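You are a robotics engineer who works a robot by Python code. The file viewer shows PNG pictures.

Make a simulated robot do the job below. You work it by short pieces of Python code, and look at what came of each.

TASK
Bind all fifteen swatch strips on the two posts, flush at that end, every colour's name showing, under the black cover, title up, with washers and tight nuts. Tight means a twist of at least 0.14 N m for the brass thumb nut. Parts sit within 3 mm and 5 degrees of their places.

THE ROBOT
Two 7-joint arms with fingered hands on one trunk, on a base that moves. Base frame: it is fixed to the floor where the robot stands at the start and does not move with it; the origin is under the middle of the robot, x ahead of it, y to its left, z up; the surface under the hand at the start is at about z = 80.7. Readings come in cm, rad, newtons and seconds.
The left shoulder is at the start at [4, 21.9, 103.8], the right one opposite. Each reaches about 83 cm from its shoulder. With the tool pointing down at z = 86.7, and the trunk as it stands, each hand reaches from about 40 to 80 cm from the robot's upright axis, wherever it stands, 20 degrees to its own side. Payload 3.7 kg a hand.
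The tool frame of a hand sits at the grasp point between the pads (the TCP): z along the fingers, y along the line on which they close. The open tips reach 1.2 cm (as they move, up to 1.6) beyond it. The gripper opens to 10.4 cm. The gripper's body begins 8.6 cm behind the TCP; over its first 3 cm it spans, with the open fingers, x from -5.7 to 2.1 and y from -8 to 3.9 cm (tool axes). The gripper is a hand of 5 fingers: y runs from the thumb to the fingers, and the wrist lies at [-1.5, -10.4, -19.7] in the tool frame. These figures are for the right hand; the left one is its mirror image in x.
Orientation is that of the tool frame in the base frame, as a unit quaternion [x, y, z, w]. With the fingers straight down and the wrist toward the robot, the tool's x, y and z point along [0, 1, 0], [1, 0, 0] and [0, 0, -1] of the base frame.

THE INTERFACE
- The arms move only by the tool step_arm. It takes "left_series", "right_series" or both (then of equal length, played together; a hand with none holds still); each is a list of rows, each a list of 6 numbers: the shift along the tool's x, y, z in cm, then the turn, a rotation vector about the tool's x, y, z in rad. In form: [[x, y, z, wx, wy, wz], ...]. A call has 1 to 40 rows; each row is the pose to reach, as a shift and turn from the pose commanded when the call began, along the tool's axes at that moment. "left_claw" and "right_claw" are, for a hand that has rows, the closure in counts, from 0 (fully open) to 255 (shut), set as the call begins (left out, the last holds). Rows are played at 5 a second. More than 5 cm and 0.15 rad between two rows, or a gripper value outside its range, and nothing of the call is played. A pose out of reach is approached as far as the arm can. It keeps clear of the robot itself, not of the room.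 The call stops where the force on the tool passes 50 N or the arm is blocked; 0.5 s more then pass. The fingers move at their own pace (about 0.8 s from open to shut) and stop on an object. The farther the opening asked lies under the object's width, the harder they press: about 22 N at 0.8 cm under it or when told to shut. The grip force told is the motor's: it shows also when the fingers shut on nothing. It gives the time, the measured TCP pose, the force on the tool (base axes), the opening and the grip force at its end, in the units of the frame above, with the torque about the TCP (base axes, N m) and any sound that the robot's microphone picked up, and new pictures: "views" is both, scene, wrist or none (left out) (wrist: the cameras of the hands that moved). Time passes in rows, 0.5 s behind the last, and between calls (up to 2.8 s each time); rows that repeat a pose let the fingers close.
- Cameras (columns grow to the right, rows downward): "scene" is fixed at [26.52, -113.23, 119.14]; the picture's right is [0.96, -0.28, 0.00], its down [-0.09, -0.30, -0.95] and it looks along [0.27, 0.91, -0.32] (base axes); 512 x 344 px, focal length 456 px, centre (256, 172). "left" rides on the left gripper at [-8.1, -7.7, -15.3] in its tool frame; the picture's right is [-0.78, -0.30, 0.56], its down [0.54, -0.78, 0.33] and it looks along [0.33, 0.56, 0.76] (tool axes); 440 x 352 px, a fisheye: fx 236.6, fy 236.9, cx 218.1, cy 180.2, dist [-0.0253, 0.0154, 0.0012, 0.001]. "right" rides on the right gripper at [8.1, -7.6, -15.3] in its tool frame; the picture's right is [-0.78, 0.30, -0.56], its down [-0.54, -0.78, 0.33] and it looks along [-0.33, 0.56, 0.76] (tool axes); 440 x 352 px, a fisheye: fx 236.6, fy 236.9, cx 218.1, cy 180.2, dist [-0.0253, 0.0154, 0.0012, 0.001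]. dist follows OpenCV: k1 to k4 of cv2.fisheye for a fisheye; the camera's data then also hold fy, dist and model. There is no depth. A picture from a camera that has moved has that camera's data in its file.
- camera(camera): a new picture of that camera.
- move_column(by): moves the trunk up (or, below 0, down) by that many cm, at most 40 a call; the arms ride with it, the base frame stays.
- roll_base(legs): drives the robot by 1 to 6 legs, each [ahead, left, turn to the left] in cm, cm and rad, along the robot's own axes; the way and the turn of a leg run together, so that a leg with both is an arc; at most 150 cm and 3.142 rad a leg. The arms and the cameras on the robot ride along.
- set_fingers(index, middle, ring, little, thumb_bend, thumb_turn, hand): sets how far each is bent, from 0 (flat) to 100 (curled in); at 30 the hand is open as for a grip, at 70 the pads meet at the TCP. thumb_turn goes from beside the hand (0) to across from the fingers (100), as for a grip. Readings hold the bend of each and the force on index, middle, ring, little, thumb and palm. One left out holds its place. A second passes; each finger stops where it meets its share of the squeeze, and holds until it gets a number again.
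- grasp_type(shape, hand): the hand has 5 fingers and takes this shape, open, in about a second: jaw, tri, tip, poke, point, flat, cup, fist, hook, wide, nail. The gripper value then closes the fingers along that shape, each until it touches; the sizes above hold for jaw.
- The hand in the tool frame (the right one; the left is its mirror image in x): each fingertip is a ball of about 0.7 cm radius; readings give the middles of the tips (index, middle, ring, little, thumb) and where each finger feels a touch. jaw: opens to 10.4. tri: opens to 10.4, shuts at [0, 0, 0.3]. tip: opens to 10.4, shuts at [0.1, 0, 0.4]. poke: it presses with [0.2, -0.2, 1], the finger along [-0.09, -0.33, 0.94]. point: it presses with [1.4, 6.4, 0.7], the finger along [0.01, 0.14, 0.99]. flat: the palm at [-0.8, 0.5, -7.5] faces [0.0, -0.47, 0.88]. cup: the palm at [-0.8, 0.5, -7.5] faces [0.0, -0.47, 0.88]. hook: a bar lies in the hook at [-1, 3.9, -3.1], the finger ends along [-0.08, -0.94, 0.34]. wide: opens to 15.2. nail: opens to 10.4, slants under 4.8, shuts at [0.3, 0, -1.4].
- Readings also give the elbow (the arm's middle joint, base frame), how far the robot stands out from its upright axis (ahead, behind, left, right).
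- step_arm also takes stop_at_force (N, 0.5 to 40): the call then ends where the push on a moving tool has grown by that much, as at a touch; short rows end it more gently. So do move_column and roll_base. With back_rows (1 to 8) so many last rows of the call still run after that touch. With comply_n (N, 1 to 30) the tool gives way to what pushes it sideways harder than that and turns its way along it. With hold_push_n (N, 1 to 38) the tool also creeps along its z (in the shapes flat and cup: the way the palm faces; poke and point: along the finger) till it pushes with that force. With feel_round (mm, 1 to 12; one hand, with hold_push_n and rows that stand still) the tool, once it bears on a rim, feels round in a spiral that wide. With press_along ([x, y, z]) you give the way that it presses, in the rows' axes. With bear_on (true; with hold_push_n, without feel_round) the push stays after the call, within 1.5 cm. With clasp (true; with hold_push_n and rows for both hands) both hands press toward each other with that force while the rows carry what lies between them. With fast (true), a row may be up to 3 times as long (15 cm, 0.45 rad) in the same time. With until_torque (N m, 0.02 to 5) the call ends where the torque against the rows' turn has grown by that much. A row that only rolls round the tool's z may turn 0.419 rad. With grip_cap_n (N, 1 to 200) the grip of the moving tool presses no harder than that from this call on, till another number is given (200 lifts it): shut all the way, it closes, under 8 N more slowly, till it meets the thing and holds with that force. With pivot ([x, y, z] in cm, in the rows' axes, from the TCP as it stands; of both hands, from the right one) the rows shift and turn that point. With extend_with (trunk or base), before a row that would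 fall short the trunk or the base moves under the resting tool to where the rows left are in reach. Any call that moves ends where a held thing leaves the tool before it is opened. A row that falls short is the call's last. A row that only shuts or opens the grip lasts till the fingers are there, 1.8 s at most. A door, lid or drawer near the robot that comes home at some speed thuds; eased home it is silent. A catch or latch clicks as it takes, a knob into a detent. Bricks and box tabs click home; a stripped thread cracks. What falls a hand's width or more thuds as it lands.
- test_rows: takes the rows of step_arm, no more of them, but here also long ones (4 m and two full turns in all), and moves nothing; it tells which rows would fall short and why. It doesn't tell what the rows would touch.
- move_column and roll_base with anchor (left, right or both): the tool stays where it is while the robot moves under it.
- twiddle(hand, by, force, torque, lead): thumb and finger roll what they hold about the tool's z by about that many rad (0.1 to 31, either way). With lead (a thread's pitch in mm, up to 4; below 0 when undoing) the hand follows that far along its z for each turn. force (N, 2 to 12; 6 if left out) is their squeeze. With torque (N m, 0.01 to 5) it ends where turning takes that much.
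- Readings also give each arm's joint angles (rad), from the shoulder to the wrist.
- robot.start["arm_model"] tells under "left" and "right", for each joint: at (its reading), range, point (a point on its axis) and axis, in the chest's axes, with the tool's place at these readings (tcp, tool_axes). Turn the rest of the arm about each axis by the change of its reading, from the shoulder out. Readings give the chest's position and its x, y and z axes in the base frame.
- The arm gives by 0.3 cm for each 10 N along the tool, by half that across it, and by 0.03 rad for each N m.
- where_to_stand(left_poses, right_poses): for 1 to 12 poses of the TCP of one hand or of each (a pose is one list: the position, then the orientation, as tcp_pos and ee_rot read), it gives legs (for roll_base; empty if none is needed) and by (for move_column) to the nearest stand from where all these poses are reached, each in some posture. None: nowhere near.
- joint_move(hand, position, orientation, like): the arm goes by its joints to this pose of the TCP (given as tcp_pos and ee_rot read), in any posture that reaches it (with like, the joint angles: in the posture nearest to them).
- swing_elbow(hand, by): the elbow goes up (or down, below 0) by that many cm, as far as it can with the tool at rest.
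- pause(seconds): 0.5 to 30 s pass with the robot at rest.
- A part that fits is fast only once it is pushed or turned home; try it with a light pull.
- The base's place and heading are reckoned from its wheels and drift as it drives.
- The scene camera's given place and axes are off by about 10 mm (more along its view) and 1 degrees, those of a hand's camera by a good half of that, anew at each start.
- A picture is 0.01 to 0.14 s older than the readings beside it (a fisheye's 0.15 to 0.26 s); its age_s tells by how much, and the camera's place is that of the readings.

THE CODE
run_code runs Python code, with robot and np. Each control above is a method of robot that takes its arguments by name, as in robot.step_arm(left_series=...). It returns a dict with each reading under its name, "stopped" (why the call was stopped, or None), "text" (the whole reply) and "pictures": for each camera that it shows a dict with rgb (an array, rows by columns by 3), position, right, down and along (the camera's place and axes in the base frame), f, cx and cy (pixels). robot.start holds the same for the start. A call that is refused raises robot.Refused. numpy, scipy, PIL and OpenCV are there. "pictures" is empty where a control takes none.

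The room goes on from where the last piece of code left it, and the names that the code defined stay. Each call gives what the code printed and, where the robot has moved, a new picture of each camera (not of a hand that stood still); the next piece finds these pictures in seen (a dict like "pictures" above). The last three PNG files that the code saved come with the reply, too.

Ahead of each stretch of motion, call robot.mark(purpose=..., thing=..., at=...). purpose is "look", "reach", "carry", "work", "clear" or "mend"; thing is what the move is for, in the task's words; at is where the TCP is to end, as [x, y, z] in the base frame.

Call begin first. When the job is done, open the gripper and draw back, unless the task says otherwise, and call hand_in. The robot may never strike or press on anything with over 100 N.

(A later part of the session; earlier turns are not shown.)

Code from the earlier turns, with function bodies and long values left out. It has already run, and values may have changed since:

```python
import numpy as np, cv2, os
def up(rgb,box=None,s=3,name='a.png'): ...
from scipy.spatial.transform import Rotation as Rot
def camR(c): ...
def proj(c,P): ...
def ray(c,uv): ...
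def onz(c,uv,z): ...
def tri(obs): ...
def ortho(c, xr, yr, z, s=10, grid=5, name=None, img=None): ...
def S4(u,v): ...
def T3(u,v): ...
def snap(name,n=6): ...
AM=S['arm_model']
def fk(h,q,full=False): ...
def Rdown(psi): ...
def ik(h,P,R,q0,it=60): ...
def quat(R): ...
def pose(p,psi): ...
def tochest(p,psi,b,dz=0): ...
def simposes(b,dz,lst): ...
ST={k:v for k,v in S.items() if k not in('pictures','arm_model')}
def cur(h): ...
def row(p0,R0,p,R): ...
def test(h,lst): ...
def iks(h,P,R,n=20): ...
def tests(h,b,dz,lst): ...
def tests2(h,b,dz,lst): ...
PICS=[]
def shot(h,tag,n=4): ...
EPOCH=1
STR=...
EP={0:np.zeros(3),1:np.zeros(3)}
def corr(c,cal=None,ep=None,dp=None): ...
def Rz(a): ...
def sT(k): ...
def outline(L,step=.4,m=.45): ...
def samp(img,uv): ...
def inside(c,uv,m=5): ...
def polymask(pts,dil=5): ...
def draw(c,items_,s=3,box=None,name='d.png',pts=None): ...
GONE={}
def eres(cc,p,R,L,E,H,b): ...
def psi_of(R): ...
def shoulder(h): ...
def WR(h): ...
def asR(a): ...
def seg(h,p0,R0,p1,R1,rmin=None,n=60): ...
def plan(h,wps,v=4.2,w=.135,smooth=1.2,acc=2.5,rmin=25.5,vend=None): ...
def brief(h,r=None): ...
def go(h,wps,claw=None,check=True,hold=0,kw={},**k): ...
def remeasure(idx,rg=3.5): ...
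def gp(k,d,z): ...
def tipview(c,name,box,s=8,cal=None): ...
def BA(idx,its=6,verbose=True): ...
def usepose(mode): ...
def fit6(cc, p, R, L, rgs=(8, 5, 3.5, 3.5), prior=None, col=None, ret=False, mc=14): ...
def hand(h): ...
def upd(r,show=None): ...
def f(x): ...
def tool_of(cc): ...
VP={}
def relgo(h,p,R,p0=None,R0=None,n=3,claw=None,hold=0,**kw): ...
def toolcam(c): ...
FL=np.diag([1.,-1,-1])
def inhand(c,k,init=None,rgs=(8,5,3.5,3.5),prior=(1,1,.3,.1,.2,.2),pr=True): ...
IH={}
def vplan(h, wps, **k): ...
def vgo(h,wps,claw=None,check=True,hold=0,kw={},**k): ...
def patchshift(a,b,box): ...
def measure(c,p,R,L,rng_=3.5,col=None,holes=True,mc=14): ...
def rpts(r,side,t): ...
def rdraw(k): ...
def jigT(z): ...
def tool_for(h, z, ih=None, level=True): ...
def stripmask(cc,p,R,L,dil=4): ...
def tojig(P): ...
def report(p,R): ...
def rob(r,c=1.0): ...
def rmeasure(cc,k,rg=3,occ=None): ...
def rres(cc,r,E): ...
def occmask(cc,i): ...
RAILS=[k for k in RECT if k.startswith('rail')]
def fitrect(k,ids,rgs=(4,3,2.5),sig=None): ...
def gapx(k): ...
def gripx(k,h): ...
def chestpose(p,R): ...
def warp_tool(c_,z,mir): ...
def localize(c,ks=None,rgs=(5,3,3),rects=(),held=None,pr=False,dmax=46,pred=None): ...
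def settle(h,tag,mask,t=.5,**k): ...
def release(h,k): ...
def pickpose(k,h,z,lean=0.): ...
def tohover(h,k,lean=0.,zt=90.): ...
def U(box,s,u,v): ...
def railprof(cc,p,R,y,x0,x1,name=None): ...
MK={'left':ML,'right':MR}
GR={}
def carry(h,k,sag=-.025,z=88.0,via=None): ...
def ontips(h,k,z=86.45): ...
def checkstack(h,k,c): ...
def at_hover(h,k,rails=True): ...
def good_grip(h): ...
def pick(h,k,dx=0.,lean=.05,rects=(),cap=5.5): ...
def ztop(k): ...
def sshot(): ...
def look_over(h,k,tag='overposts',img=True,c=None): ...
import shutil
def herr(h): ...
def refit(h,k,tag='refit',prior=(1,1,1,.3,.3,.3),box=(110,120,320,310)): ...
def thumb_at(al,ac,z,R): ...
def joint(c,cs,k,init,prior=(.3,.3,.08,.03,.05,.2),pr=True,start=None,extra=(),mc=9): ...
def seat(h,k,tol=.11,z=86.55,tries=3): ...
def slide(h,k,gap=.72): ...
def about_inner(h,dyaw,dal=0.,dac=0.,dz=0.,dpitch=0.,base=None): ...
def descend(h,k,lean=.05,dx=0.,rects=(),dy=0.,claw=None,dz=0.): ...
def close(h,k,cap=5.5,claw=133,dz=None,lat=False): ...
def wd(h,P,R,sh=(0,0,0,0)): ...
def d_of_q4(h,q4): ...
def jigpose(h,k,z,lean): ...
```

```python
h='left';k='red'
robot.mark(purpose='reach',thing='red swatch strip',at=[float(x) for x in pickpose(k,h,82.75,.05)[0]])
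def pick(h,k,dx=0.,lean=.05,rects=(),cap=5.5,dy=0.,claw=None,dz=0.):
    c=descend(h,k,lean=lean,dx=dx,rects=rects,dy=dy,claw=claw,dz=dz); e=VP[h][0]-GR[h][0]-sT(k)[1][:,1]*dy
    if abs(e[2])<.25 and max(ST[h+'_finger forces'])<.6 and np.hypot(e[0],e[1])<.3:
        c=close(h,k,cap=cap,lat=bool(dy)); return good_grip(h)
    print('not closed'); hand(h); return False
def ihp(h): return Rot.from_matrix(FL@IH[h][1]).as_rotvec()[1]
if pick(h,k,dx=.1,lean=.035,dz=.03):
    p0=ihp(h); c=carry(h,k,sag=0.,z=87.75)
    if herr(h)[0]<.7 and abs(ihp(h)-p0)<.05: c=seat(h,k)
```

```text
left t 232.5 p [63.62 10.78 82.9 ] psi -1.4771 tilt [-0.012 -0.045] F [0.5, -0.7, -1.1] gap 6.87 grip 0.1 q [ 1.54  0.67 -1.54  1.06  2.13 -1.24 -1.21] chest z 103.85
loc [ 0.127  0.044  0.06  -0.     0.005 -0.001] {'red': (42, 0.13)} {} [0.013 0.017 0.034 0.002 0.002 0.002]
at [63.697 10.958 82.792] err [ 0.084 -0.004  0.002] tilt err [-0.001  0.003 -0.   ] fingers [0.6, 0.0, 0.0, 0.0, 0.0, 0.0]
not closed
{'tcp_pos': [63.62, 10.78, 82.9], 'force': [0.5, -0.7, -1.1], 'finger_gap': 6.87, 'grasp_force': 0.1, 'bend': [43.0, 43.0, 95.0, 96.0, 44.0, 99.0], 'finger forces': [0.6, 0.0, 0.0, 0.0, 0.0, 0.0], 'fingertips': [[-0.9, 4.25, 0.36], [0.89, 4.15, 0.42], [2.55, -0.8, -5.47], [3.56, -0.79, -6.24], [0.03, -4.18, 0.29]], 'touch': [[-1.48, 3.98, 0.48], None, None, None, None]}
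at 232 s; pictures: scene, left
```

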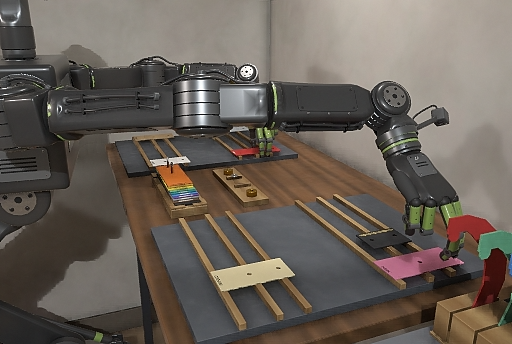

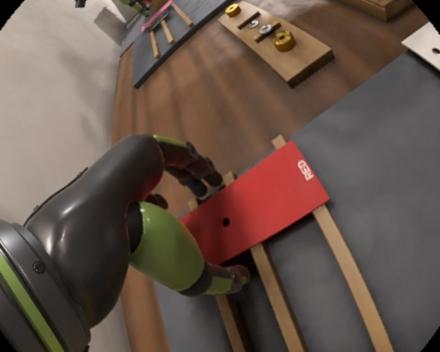

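```python
pt,Rt=VP[h]; q=pt+sT(k)[1]@[.1,0,0]; rw=[float(x) for x in row(pt,Rt,q,Rt)]
upd(robot.step_arm(left_series=[rw]*6,left_claw=133,grip_cap_n=5.5)); VP[h]=(q,Rt); hand(h)
def after_close(h,k):
    GONE[k]=len(PICS); c=shot(h,'grip '+k); c['mask']=MK[h]['grip']
    pt,Rt=VP[h]; p,R=sT(k); ih=(Rt.T@(p-pt),Rt.T@R); print('expected',np.round(ih[0],3),np.round(Rot.from_matrix(FL@ih[1]).as_rotvec(),4))
    IH[h]=inhand(c,k,init=ih,prior=(1,1,.05,.015,.015,.2)); GR[h+'0']=IH[h]; return c
c=after_close(h,k)
if good_grip(h):
    p0=ihp(h); c=carry(h,k,sag=0.,z=87.75)
    if herr(h)[0]<.7 and abs(ihp(h)-p0)<.05: c=seat(h,k)
```

```text
{'tcp_pos': [63.67, 10.79, 82.89], 'force': [0.3, 0.3, 0.3], 'finger_gap': 5.19, 'grasp_force': 5.2, 'bend': [50.0, 50.0, 99.0, 100.0, 50.0, 100.0], 'finger forces': [2.8, 2.3, 0.0, 0.0, 4.7, 0.0], 'fingertips': [[-0.75, 3.31, 0.41], [0.83, 3.28, 0.42], [2.57, -0.69, -6.13], [3.59, -0.82, -6.66], [-0.04, -3.44, 0.3]], 'touch': [[-0.87, 2.74, 0.44], [0.9, 2.83, 0.43], None, None, [-0.08, -2.78, 0.31]]}
expected [ 4.08  -0.014  0.322] [ 0.0159  0.0383 -0.0003]
in hand [ 4.221 -0.035  0.313] roll,pitch,yaw [ 0.0239  0.0475 -0.0087] {'n': [18, 18, 0, 7], 'holes': 1, 'med': 0.2, 'sd': array([0.014, 0.031, 0.042, 0.009, 0.008, 0.005])}
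grip ok True
left t 238.8 p [35.92 -7.79 88.03] psi 0.0985 tilt [ 0.052 -0.017] F [0.4, -0.3, -0.7] gap 5.18 grip 6.1 q [ 2.03  0.17 -1.71  2.37  1.36 -1.68  2.26] chest z 103.68
{'tcp_pos': [35.92, -7.79, 88.03], 'force': [0.4, -0.3, -0.7], 'finger_gap': 5.18, 'grasp_force': 6.1, 'bend': [50.0, 50.0, 100.0, 100.0, 51.0, 100.0], 'finger forces': [2.6, 2.4, 0.0, 0.0, 5.0, 0.0], 'fingertips': [[-0.84, 3.26, 0.34], [0.83, 3.28, 0.42], [2.42, -0.56, -6.49], [3.63, -0.55, -7.04], [-0.04, -3.44, 0.3]], 'touch': [[-0.91, 2.87, 0.41], [0.93, 2.78, 0.39], None, None, [-0.07, -2.88, 0.38]]}
in hand [ 4.192 -0.157  0.019] roll,pitch,yaw [ 0.0306 -0.0063  0.0063] {'n': [16, 18, 0, 6], 'holes': 1, 'med': 0.18, 'sd': array([0.019, 0.063, 0.105, 0.01 , 0.014, 0.008])}
loc [-0.038 -0.025 -0.127 -0.001  0.     0.001] {} {'block': [(0, 13, -0.1), (3, 14, 0.1)], 'board': [(0, 53, 0.1), (1, 47, 0.1), (3, 16, -0.2)]} [0.039 0.03  0.053 0.001 0.002 0.001]
outer hole (along,across,z) [-0.023  0.368 88.12 ] inner [-0.014  0.302 87.841] roll,pitch,yaw [ 0.0059 -0.0583  0.014 ]
joint [ 4.201 -0.085  0.116] [ 0.0314  0.0066 -0.0028] [16, 18, 0, 7] 1 [12, 19, 5, 2] med 0.32 [0.015 0.044 0.061 0.008 0.009 0.006]
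outer hole (along,across,z) [-0.008  0.294 88.026] inner [-0.003  0.272 87.808] roll,pitch,yaw [ 0.0069 -0.0455  0.0047]
left t 241.0 p [36.27 -7.95 87.45] psi 0.1019 tilt [ 0.004 -0.031] F [0.4, -1.0, 0.2] gap 5.18 grip 6.0 q [ 2.01  0.2  -1.73  2.4   1.3  -1.66  2.3 ] chest z 103.68
in hand [ 4.185 -0.152  0.045] roll,pitch,yaw [ 0.0255 -0.0079  0.0075] {'n': [17, 18, 0, 7], 'holes': 1, 'med': 0.22, 'sd': array([0.02 , 0.059, 0.105, 0.01 , 0.014, 0.008])}
loc [-0.196 -0.013 -0.011  0.001  0.002  0.001] {'white': (21, 0.21)} {'block': [(0, 12, 0.4), (3, 14, 0.2)], 'board': [(0, 52, 0.1), (1, 45, 0.1), (3, 16, -0.1)]} [0.02  0.027 0.021 0.001 0.001 0.001]
outer hole (along,across,z) [-0.124  0.023 87.441] inner [-0.123 -0.043 87.382] roll,pitch,yaw [-0.005  -0.0124  0.0137]
joint [ 4.196 -0.102  0.111] [0.0271 0.0022 0.0005] [17, 18, 0, 7] 1 [14, 21, 6, 3] med 0.3 [0.015 0.039 0.059 0.007 0.008 0.005]
outer hole (along,across,z) [-0.113 -0.029 87.377] inner [-0.113 -0.06  87.365] roll,pitch,yaw [-0.0034 -0.0024  0.0065]
in hand [ 4.243 -0.049  0.095] roll,pitch,yaw [ 0.0321  0.0062 -0.0108] {'n': [17, 18, 0, 7], 'holes': 1, 'med': 0.13, 'sd': array([0.015, 0.046, 0.082, 0.01 , 0.012, 0.007])}
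loc [0.058 0.126 0.071 0.002 0.002 0.   ] {'white': (18, 0.14)} {'block': [(0, 13, 0.2), (3, 14, 0.0)], 'board': [(0, 52, 0.1), (1, 45, 0.1), (3, 16, -0.0)]} [0.021 0.027 0.02  0.001 0.001 0.001]
outer hole (along,across,z) [ 0.111 -0.082 87.359] inner [ 0.111 -0.014 87.365] roll,pitch,yaw [ 0.0037  0.0011 -0.0143]
joint [4.247 0.007 0.187] [ 0.0341  0.0203 -0.0194] [16, 18, 0, 7] 1 [13, 18, 9, 3] med 0.26 [0.014 0.033 0.053 0.007 0.007 0.005]
outer hole (along,across,z) [ 0.116 -0.141 87.269] inner [ 0.118 -0.03  87.341] roll,pitch,yaw [ 0.0057  0.0151 -0.0232]
in hand [ 4.178 -0.138  0.066] roll,pitch,yaw [0.0368 0.0066 0.009 ] {'n': [16, 18, 0, 7], 'holes': 1, 'med': 0.16, 'sd': array([0.022, 0.07 , 0.119, 0.01 , 0.015, 0.009])}
loc [-0.097  0.073  0.038  0.004  0.     0.003] {'white': (18, 0.18)} {'block': [(0, 13, 0.2), (3, 14, 0.1)], 'board': [(0, 54, 0.0), (1, 46, 0.1), (3, 16, -0.1)]} [0.02  0.027 0.022 0.001 0.001 0.001]
outer hole (along,across,z) [-0.06   0.205 87.437] inner [-0.057  0.059 87.39 ] roll,pitch,yaw [ 0.005  -0.0099  0.0305]
joint [ 4.202 -0.026  0.238] [ 0.0414  0.0309 -0.0064] [16, 18, 0, 7] 1 [14, 18, 8, 3] med 0.28 [0.015 0.04  0.061 0.007 0.008 0.006]
outer hole (along,across,z) [-0.03   0.088 87.27 ] inner [-0.029  0.017 87.338] roll,pitch,yaw [0.0094 0.0142 0.0147]
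STOPPED: stopped in row 6 (left hand): the held thing left the tool; the commanded pose is now the measured one
  >> stopped in row 6 (left hand): the held thing left the tool; the commanded pose is now the measured one
left t 244.5 p [36.16 -7.68 86.97] psi 0.1042 tilt [ 0.028 -0.044] F [0.8, -0.2, -0.7] gap 4.96 grip 0.0 q [ 2.02  0.17 -1.76  2.4   1.3  -1.66  2.32] chest z 103.69
{'tcp_pos': [36.16, -7.68, 86.97], 'force': [0.8, -0.2, -0.7], 'finger_gap': 4.96, 'grasp_force': 0.0, 'bend': [51.0, 51.0, 95.0, 96.0, 52.0, 100.0], 'finger forces': [0.0, 0.1, 0.0, 0.0, 0.0, 0.0], 'fingertips': [[-0.8, 3.16, 0.43], [0.92, 3.19, 0.33], [2.49, -0.66, -5.52], [3.6, -0.74, -6.23], [0.07, -3.26, 0.33]]}
in hand [ 4.202 -0.026  0.238] roll,pitch,yaw [ 0.0414  0.0309 -0.0064] {'n': [0, 0, 0, 0], 'holes': 0, 'med': 0.0, 'sd': array([1.  , 1.  , 0.3 , 0.05, 0.1 , 0.2 ])}
loc [-0.021 -0.023  0.024 -0.     0.002 -0.001] {'white': (17, 0.16)} {'block': [(0, 12, 0.3), (3, 14, 0.1)], 'board': [(0, 54, -0.0), (1, 46, 0.0), (3, 16, -0.1)]} [0.022 0.026 0.021 0.001 0.001 0.001]
outer hole (along,across,z) [ 0.095 -0.05  86.729] inner [ 0.095 -0.071 86.753] roll,pitch,yaw [-0.0007  0.0051  0.0045]
joint [4.187 0.479 0.207] [ 0.0208  0.0202 -0.1317] [0, 0, 0, 0] 0 [0, 3, 0, 3] med 0.43 [0.103 0.174 0.114 0.02  0.018 0.031]
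outer hole (along,across,z) [ 0.084 -0.552 86.78 ] inner [ 0.119  0.024 86.734] roll,pitch,yaw [-0.0195 -0.0083 -0.1208]
at 244 s; pictures: scene, left, r.png, s.png
```

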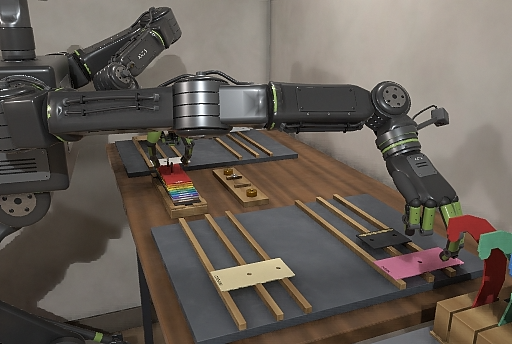

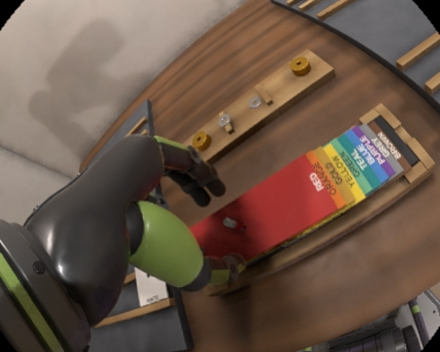

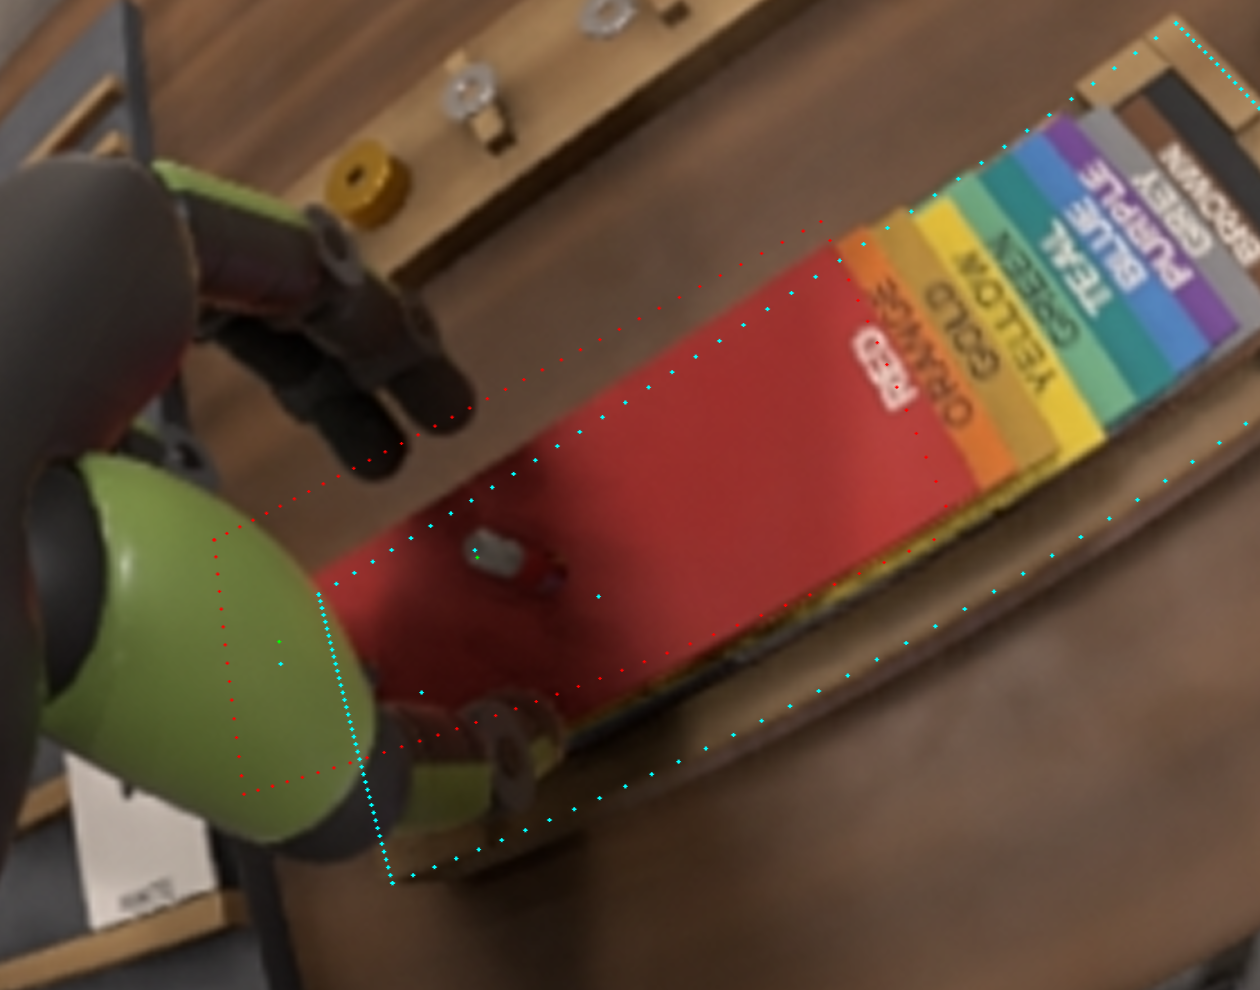

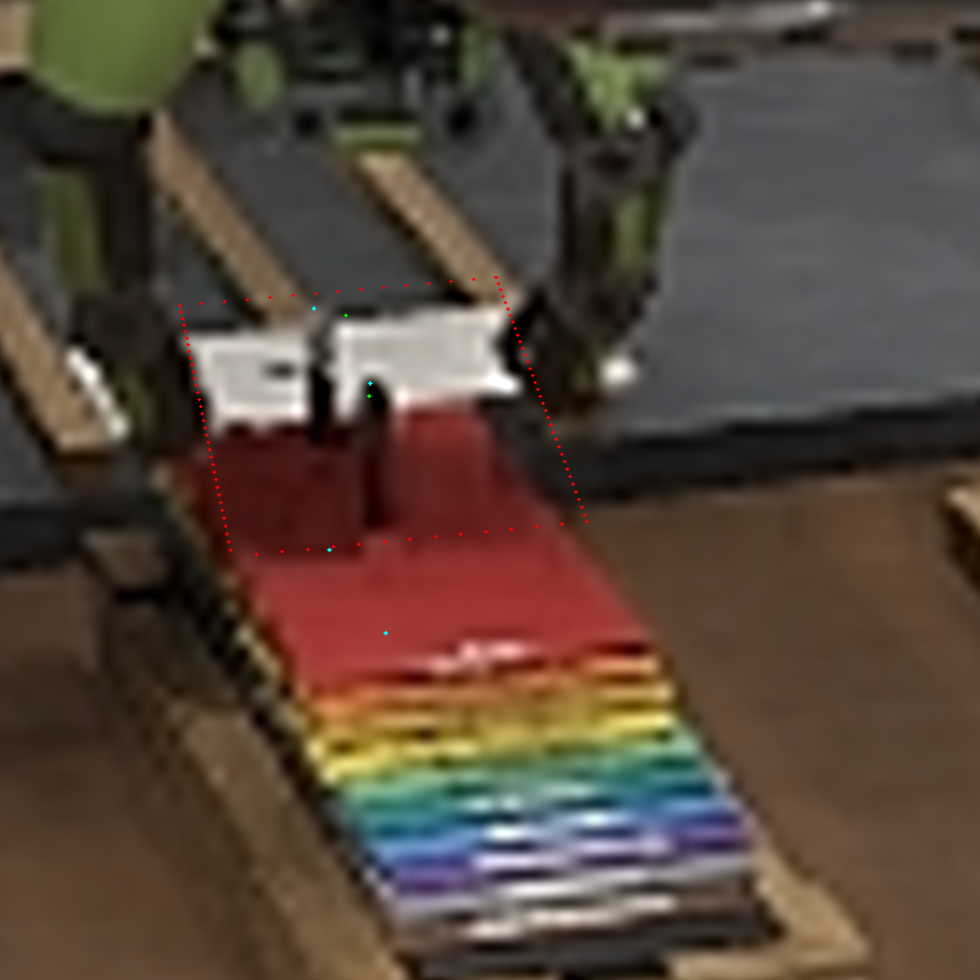

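```python
h='left'; robot.mark(purpose='clear',thing='red swatch strip',at=[float(x) for x in VP[h][0]+[0,0,4]])
def tohover(h,k,lean=0.,zt=90.,claw=85):
    p0,R0=VP[h]; tg,R=pickpose(k,h,86.,lean); nm={'tan':'beige swatch strip','cover':'black cover'}.get(k,k+' swatch strip')
    robot.mark(purpose='reach',thing=nm,at=[float(tg[0]),float(tg[1]),82.8])
    vgo(h,[((p0[0],p0[1],max(91.,p0[2])),R0),((tg[0],tg[1],zt),R),(tg,R)],claw=claw,smooth=.9,hold=2)
tohover('left','tan',lean=.04)
c=shot('left','hover tan'); c['mask']=MK[h]['pre']|MK[h]['grip']; c['skip']=['tan']
cc,_=localize(c,pr=True,pred=VP[h],rects=[n for n in RAILS if n[4:6]=='Ln'])
p,R=sT('tan'); p1,R1,info=fit6(cc,p+R@[-.15,0,0],R,12.4,rgs=(8,5,3.5,3.5),prior=[1,1,.005,.001,.001,.2]); print(np.round(p1-p,3),np.arctan2(R1[1,0],R1[0,0]),STR['tan'],info)
draw(cc,[(p1,R1,12.4)],name='h.png',s=3,pts=np.concatenate([rdraw(n) for n in RAILS if n[4:6]=='Ln']))
```

```text
left t 249.0 p [36.65 35.91 85.98] psi -1.5031 tilt [-0.015 -0.041] F [-0.2, -0.5, -0.1] gap 7.1 grip 0.0 q [ 1.8   1.69 -1.69  1.69  2.22 -1.58 -1.48] chest z 103.21
loc [ 0.022  0.234  0.085  0.003 -0.001 -0.001] {'white': (69, 0.13)} {'railLn1': [(0, 54, 0.2), (1, 71, 0.2)], 'railLn2': [(0, 53, 0.1)], 'railLn3': [(0, 25, 0.2)]} [0.012 0.056 0.033 0.001 0.002 0.001]
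[-0.451 -0.063  0.001] 0.06231167656582392 [np.float64(39.81317416973691), np.float64(36.27185834880165), np.float64(0.0672479066175962), np.float64(12.767331415446169)] {'n': [19, 28, 0, 12], 'holes': 2, 'med': 0.5, 'sd': array([0.021, 0.02 , 0.005, 0.001, 0.001, 0.003])}
at 249 s; pictures: scene, left, h.png
```

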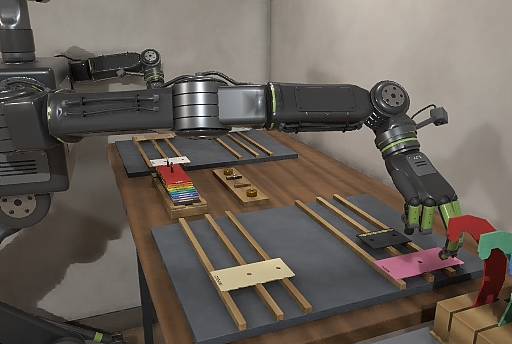

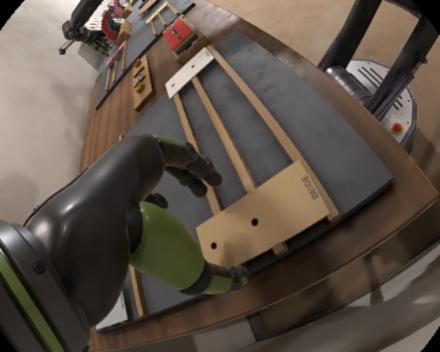

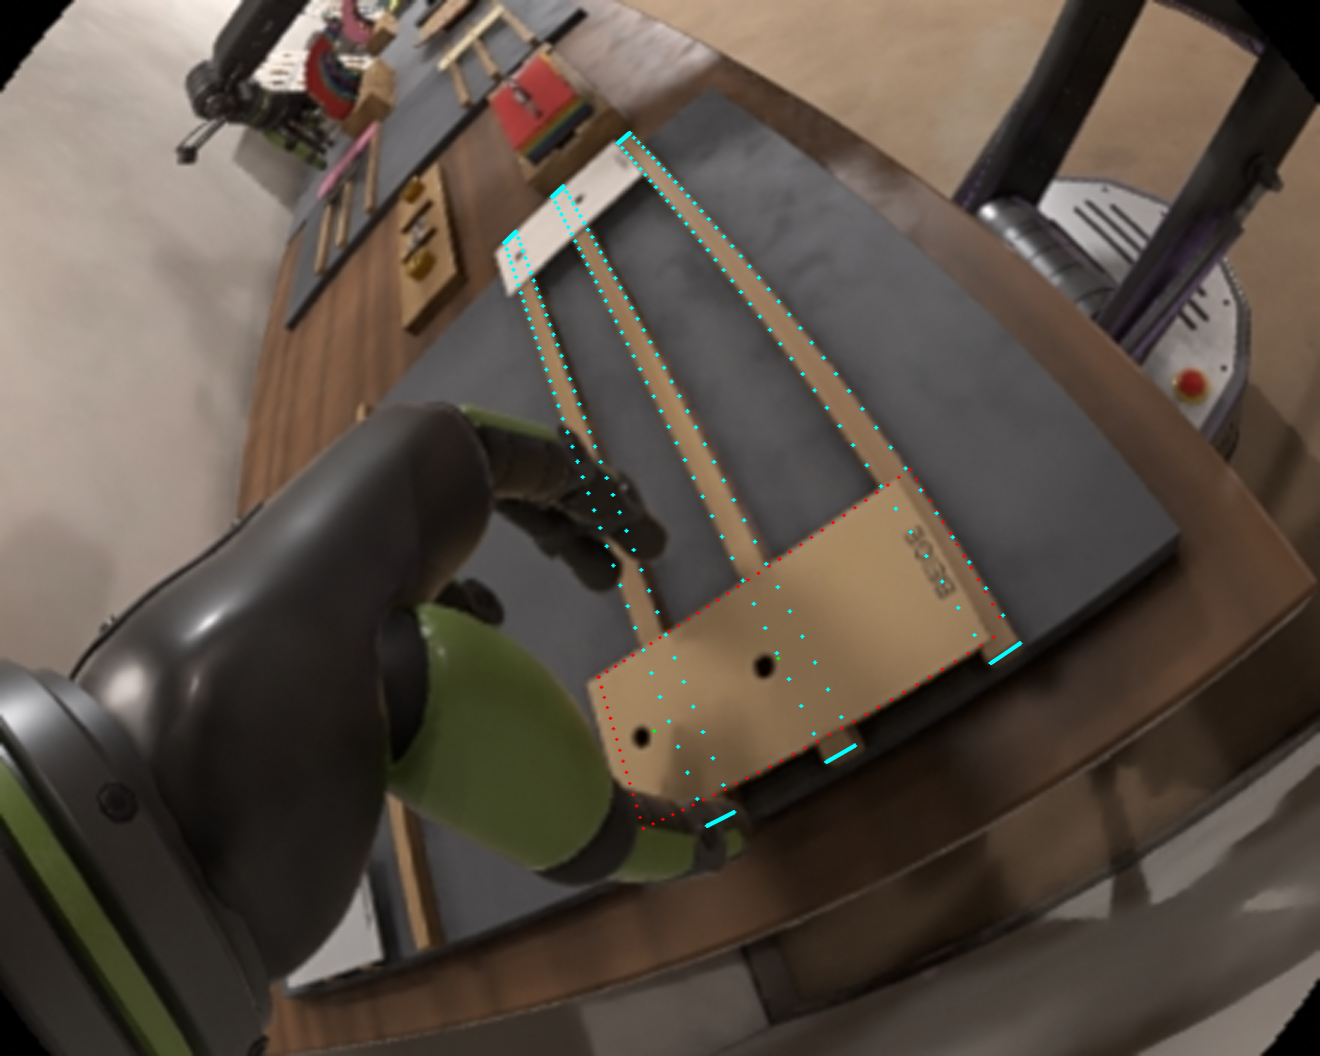

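```python
_measure=measure; NOTAIL={12.4}
def measure(c,p,R,L,*a,**kw):
    E,H=_measure(c,p,R,L,*a,**kw)
    if round(L,3) in NOTAIL and len(E): E=E[E[:,0]!=3]
    return E,H
p1,R1,info=fit6(cc,p+R@[.1,0,0],R,12.4,rgs=(8,5,3.5,3.5),prior=[1,1,.005,.001,.001,.2]); print(np.round(p1-p,3),np.arctan2(R1[1,0],R1[0,0]),info)
p2,R2,info=fit6(cc,p1,R1,12.4,rgs=(3.5,3.5),prior=[1,1,1,.002,.002,.2]); print(np.round(p2-p1,3),info)
STR['tan']=np.array([p1[0],p1[1],np.arctan2(R1[1,0],R1[0,0]),12.4]).tolist() if isinstance(STR['tan'],list) else np.array([p1[0],p1[1],np.arctan2(R1[1,0],R1[0,0]),12.4])
VP['left']=tool_of(cc); print(VP['left'][0]); g=gapx('tan'); print(g,railprof(cc,p1,R1,-3.5,g[1]-1.2,g[2]+1.2))
draw(cc,[(p1,R1,12.4)],name='h.png',s=6,box=(180,140,350,300),pts=np.concatenate([rdraw(n) for n in RAILS if n[4:6]=='Ln']))
c,cc=at_hover('right','pink') if False else (None,None)
```

```text
[ 0.064 -0.044  0.001] 0.059785124029186024 {'n': [18, 27, 0, 0], 'holes': 2, 'med': 0.37, 'sd': array([0.024, 0.016, 0.005, 0.001, 0.001, 0.003])}
[-0.066  0.062  0.128] {'n': [18, 27, 0, 0], 'holes': 2, 'med': 0.16, 'sd': array([0.033, 0.03 , 0.054, 0.002, 0.002, 0.003])}
[36.62133131 36.1841062  86.03891044]
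[-10.832566940604444, -5.635565480532304, -1.4530270028028662] (array([-6.08, -1.88]), array([-6.76, -5.14, -2.34, -0.94]))
at 249 s; pictures: h.png
```

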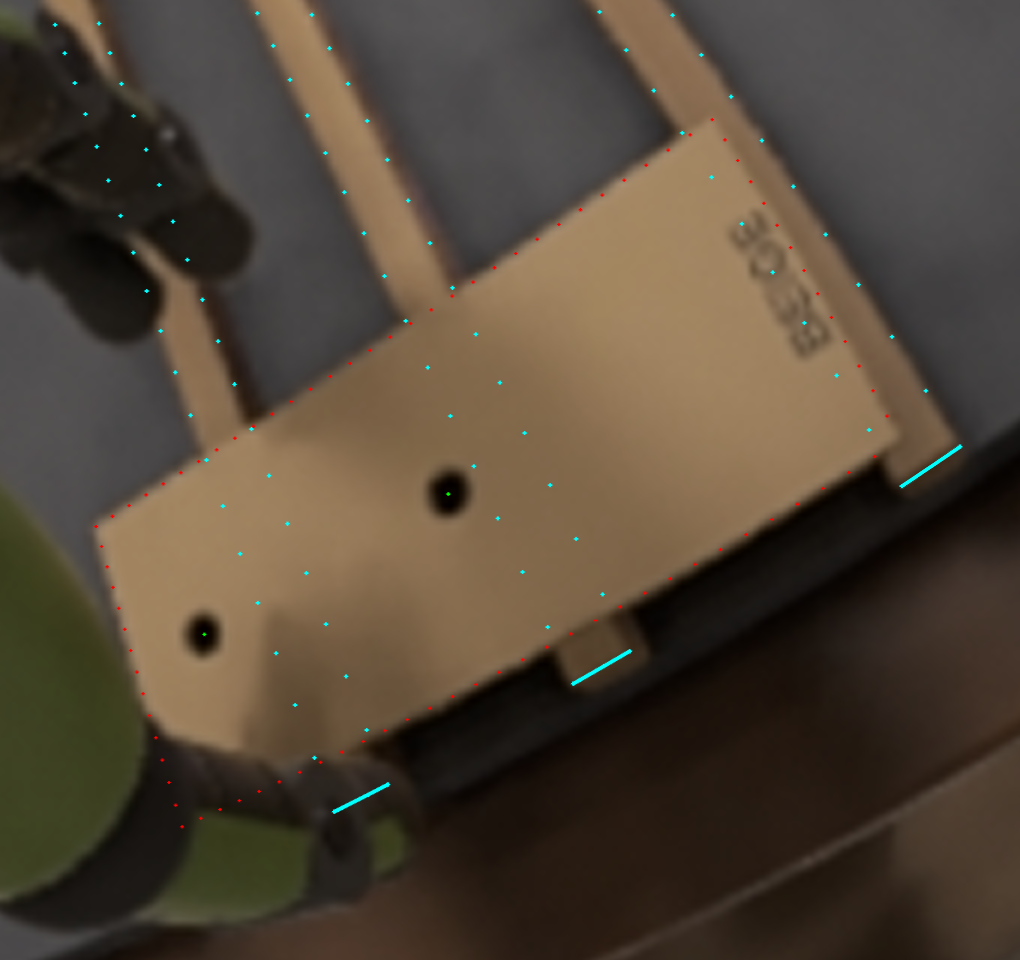

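```python
def seat(h,k,tol=.125,z=86.55,tries=3):
    for it in range(tries):
        e,zl,zh=herr(h)
        if e<tol and zh<87.7: break
        tp,tR=tool_for(h,87.4); pt,Rt=VP[h]
        if it==0 and e>.2 or zh>87.7: vgo(h,[(tp,tR)],v=.5,w=.025,smooth=.08,acc=1.5,hold=1,check=False)
        else: relgo(h,pt+.65*(tp-pt),Rt@Rot.from_rotvec(.65*Rot.from_matrix(Rt.T@tR).as_rotvec()).as_matrix(),n=2,hold=1)
        c=look_over(h,k,'align',img=False)
    e,zl,zh=herr(h)
    if e>=tol: print('NOT ALIGNED',e); return look_over(h,k,c=c)
    tp,tR=tool_for(h,z); zm=tool_for(h,87.25)[0][2]; pt=VP[h][0]; tp[:2]=pt[:2]+.7*(tp[:2]-pt[:2])
    r=vgo(h,[((tp[0],tp[1],min(zm,pt[2])),tR),(tp,tR)],v=.4,w=.02,smooth=.08,acc=1.5,hold=1,check=False); hand(h)
    if ST[h+'_grasp_force']<.5:
        c=shot(h,'slipped '+k); c['mask']=MK[h]['pre']|MK[h]['grip']; checkstack(h,k,c); return c
    return look_over(h,k,'ontips')
def carry(h,k,sag=-.025,z=88.0,via=None):
    ih=(IH[h][0]+[0,0,sag*IH[h][0][0]],IH[h][1]@Rot.from_rotvec([0,sag,0]).as_matrix())
    pt,Rt=tool_for(h,z,ih); p0,R0=VP[h]; nm={'tan':'beige swatch strip','cover':'black cover'}.get(k,k+' swatch strip')
    robot.mark(purpose='carry',thing=nm,at=[float(pt[0]),float(pt[1]),float(ztop(k)+1)])
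    vgo(h,[((p0[0],p0[1],89.5),R0)]+(via or [])+[(pt+[0,0,1.8],Rt),(pt,Rt)],v=3.2,w=.11,acc=3.5,hold=3); hand(h); IH[h]=ih
    return look_over(h,k)
h='right';k='pink'
c,cc=at_hover(h,k)
robot.mark(purpose='reach',thing='pink swatch strip',at=[float(x) for x in pickpose(k,h,82.75,.05)[0]])
if pick(h,k,dx=.03,lean=.05):
    p0=ihp(h); c=carry(h,k,sag=0.,z=87.8)
    if herr(h)[0]<.7 and abs(ihp(h)-p0)<.05: c=seat(h,k)
```

```text
loc [ 0.041 -0.281 -0.2   -0.001  0.001  0.004] {'pink': (48, 0.21), 'cream': (33, 0.29)} {} [0.011 0.019 0.034 0.002 0.001 0.001]
pink moved [ 0.002  0.    -0.   ] 0.002 {'n': [12, 22, 12, 0], 'holes': 2, 'med': 0.1, 'sd': array([0.01 , 0.012, 0.005, 0.001, 0.001, 0.003])}
model rails [-10.92  -5.76  -1.59] gap edges -5.26 -2.09 com -5.11
seen (array([-5.92, -5.76, -5.08, -2.14]), array([-6.28, -5.38, -4.58, -4.38, -4.24, -3.86, -1.16]))
right t 251.5 p [ 70.71 -58.81  82.97] psi -1.4771 tilt [-0.008 -0.048] F [-0.7, 0.5, 1.5] gap 6.87 grip 0.1 q [ 1.63  0.47 -1.94  0.38 -1.89  1.35 -1.65] chest z 103.2
loc [-0.108  0.066 -0.045 -0.002 -0.001  0.004] {'pink': (34, 0.18), 'cream': (8, 0.16)} {} [0.011 0.019 0.032 0.002 0.001 0.002]
at [ 70.465 -58.716  82.819] err [-0.001  0.028  0.089] tilt err [ 0.001 -0.001  0.001] fingers [0.4, 0.0, 0.1, 0.1, 0.1, 0.0]
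shift [ 0.     0.    -0.104]
{'tcp_pos': [70.65, -58.76, 82.83], 'force': [-0.4, -1.1, 0.0], 'finger_gap': 5.18, 'grasp_force': 6.0, 'bend': [50.0, 50.0, 100.0, 100.0, 50.0, 100.0], 'finger forces': [3.7, 2.4, 0.0, 0.1, 4.9, 0.0], 'fingertips': [[0.82, 3.22, 0.36], [-0.76, 3.29, 0.34], [-2.47, -0.69, -6.21], [-3.61, -0.86, -6.83], [-0.06, -3.35, 0.39]], 'touch': [[1.0, 2.9, 0.5], [-0.86, 2.87, 0.43], None, None, [0.02, -2.82, 0.28]]}
expected [3.635 0.023 0.268] [0.0138 0.0491 0.0008]
in hand [ 3.571 -0.051  0.221] roll,pitch,yaw [0.0077 0.0585 0.0007] {'n': [10, 11, 12, 0], 'holes': 2, 'med': 0.27, 'sd': array([0.019, 0.033, 0.071, 0.01 , 0.011, 0.005])}
grip ok True
right t 259.6 p [36.23 -7.18 87.78] psi 0.0931 tilt [ 0.06  -0.006] F [-0.1, 0.6, 0.5] gap 5.16 grip 5.1 q [ 1.98  0.24 -1.7   2.39 -1.92  1.53 -1.02] chest z 103.22
{'tcp_pos': [36.23, -7.18, 87.78], 'force': [-0.1, 0.6, 0.5], 'finger_gap': 5.16, 'grasp_force': 5.1, 'bend': [50.0, 50.0, 100.0, 100.0, 50.0, 100.0], 'finger forces': [3.3, 2.1, 0.1, 0.0, 5.4, 0.0], 'fingertips': [[0.93, 3.19, 0.41], [-0.76, 3.29, 0.34], [-2.46, -0.4, -6.56], [-3.6, -0.59, -7.0], [-0.06, -3.35, 0.39]], 'touch': [[0.95, 2.65, 0.44], [-0.77, 2.72, 0.45], None, None, [-0.02, -2.82, 0.3]]}
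in hand [ 3.644 -0.127  0.193] roll,pitch,yaw [0.0122 0.0573 0.0056] {'n': [10, 11, 12, 0], 'holes': 2, 'med': 0.11, 'sd': array([0.024, 0.04 , 0.089, 0.012, 0.011, 0.006])}
loc [-0.158  0.054 -0.186  0.001  0.001 -0.   ] {'white': (60, 0.2)} {'block': [(3, 14, -0.1)], 'board': [(0, 22, 0.2), (1, 17, 0.3)]} [0.03  0.019 0.02  0.001 0.001 0.001]
outer hole (along,across,z) [ 0.075  0.001 87.664] inner [ 0.075 -0.    87.66 ] roll,pitch,yaw [ 0.0035 -0.0008  0.0002]
STOPPED: stopped in row 6 (right hand): the held thing left the tool; the commanded pose is now the measured one
  >> stopped in row 6 (right hand): the held thing left the tool; the commanded pose is now the measured one
right t 261.6 p [36.24 -7.18 86.71] psi 0.0931 tilt [ 0.06  -0.006] F [0.1, -0.1, 0.2] gap 4.92 grip 0.0 q [ 1.96  0.22 -1.73  2.39 -1.96  1.53 -1.  ] chest z 103.22
{'tcp_pos': [36.24, -7.18, 86.71], 'force': [0.1, -0.1, 0.2], 'finger_gap': 4.92, 'grasp_force': 0.0, 'bend': [51.0, 51.0, 95.0, 96.0, 51.0, 100.0], 'finger forces': [0.0, 0.0, 0.0, 0.1, 0.1, 0.0], 'fingertips': [[0.82, 3.23, 0.35], [-0.9, 3.18, 0.44], [-2.52, -0.7, -5.67], [-3.62, -0.83, -6.19], [0.03, -3.39, 0.35]]}
outer hole (along,across,z) [ 0.026 -0.169 84.609] inner [ 0.026 -0.173 84.619] roll,pitch,yaw [-0.0003  0.0019  0.0008]
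expected z 84.73 {'n': [8, 16, 10, 0], 'holes': 0, 'med': 0.17, 'sd': array([0.046, 0.017, 0.105, 0.01 , 0.014, 0.008])}
at 262 s; pictures: scene, right, g.png, s.png, r.png
```

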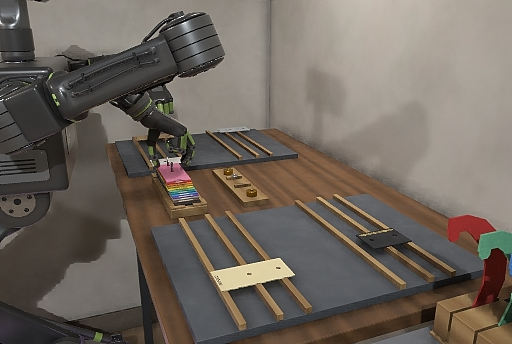

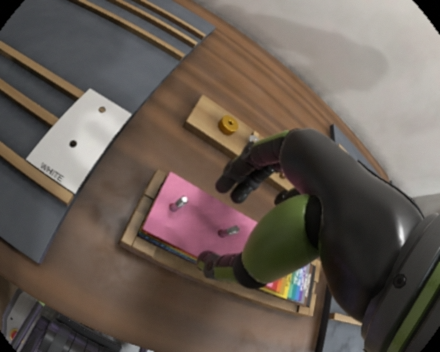

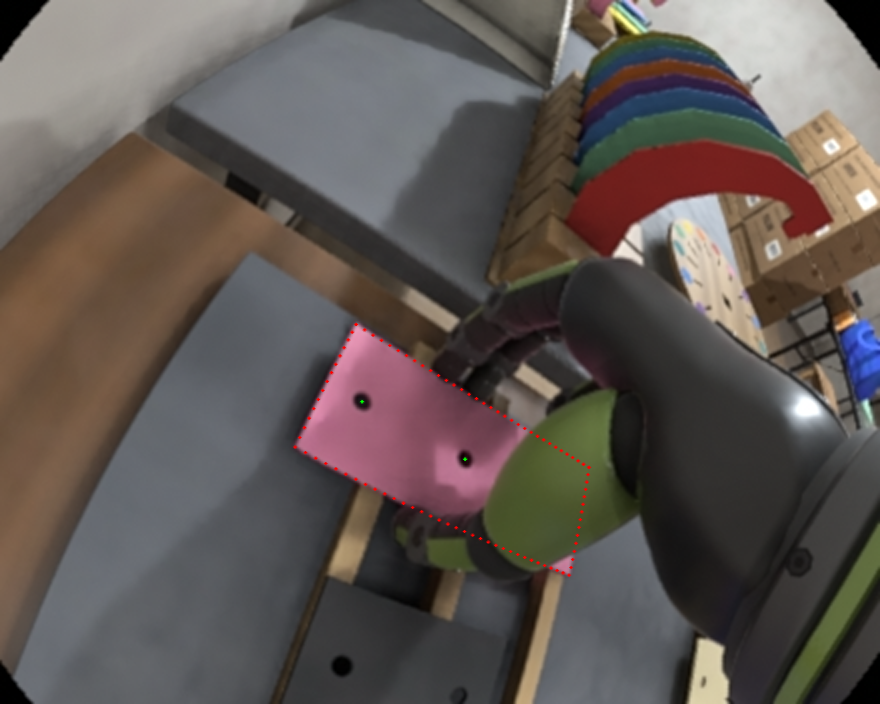

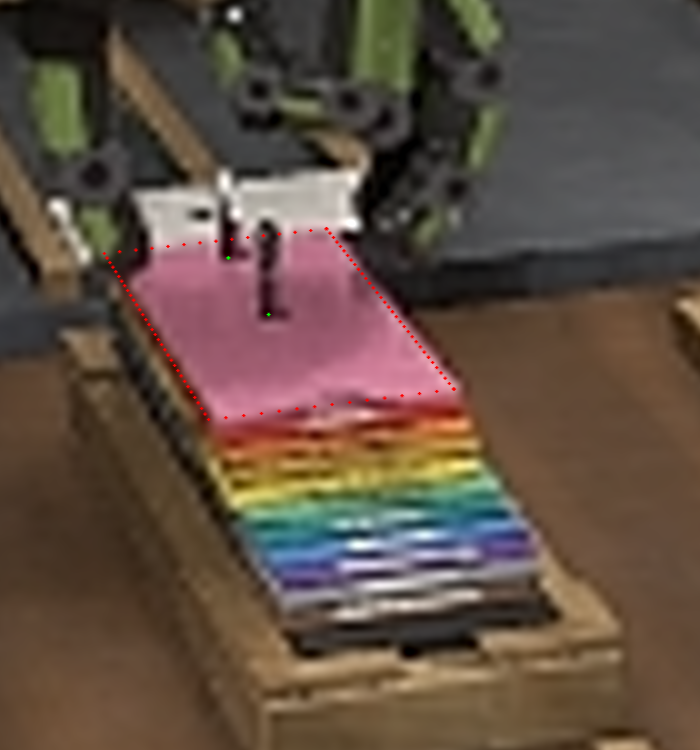

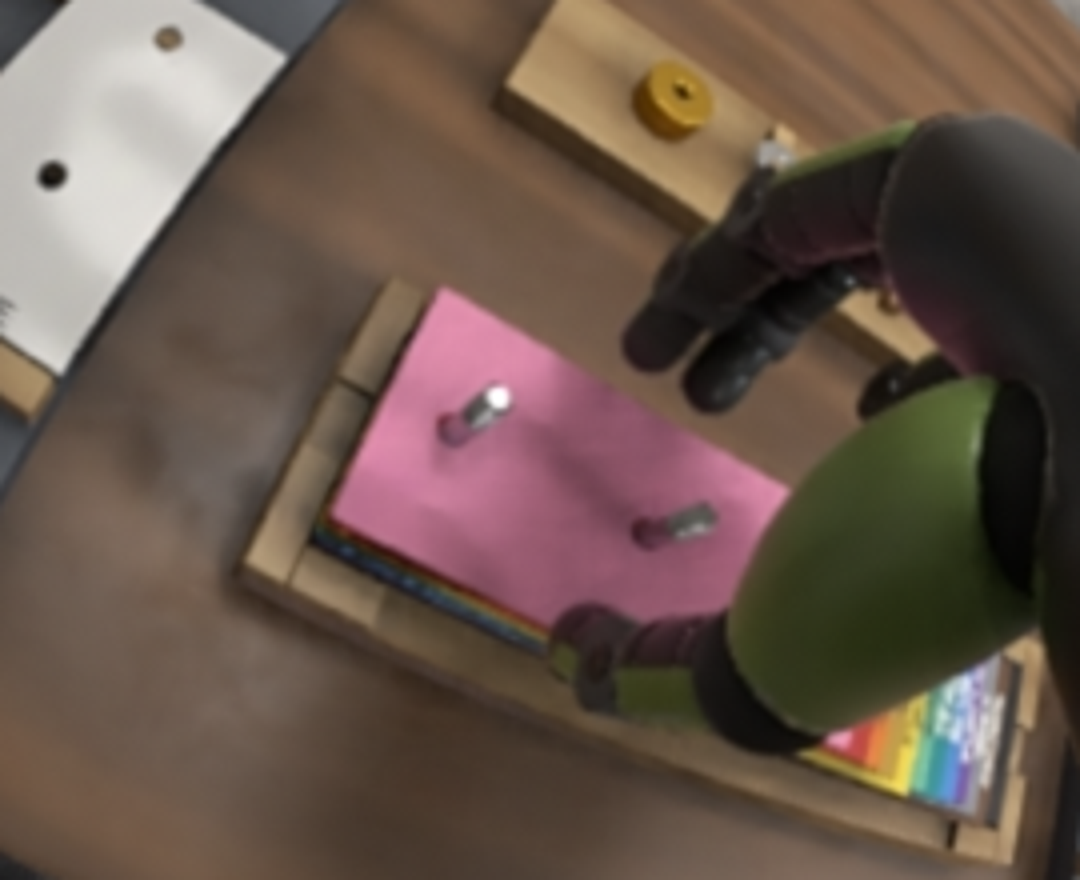

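```python
h='right'; robot.mark(purpose='clear',thing='pink swatch strip',at=[float(x) for x in VP[h][0]+[0,0,4]])
tohover('right','cream',lean=.055)
c,cc=at_hover('right','cream'); shutil.copy('h.png','hr.png')
c,cc=at_hover('left','tan')
```

```text
right t 266.1 p [ 45.08 -55.    86.21] psi -1.4831 tilt [-0.008 -0.056] F [0.1, -0.4, -0.5] gap 6.96 grip 0.1 q [ 2.07  1.33 -2.05  2.04 -2.05  1.84 -1.03] chest z 103.05
loc [-0.19  -0.242 -0.031 -0.001 -0.    -0.001] {'cream': (42, 0.28)} {} [0.015 0.027 0.057 0.002 0.002 0.002]
cream moved [-0.001  0.018  0.   ] 0.0084 {'n': [9, 21, 12, 0], 'holes': 1, 'med': 0.15, 'sd': array([0.011, 0.011, 0.005, 0.001, 0.001, 0.004])}
model rails [-9.76 -4.46 -0.19] gap edges -3.96 -0.69 com -4.32
seen (array([-4.88, -3.14, -0.72,  0.9 ]), array([-3.92,  0.24]))
loc [-0.105 -0.013  0.035  0.001  0.001 -0.002] {'tan': (47, 0.33), 'silver': (27, 0.19), 'white': (64, 0.13)} {} [0.021 0.011 0.028 0.001 0.001 0.001]
tan moved [-0.003 -0.006  0.001] -0.0015 {'n': [18, 28, 0, 0], 'holes': 2, 'med': 0.29, 'sd': array([0.021, 0.015, 0.005, 0.001, 0.001, 0.002])}
model rails [-10.83  -5.64  -1.45] gap edges -5.14 -1.95 com -4.7
seen (array([-6.34, -6.1 , -1.9 ]), array([-5.16, -2.38, -0.94]))
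at 266 s; pictures: scene, right, hr.png, h.png
```

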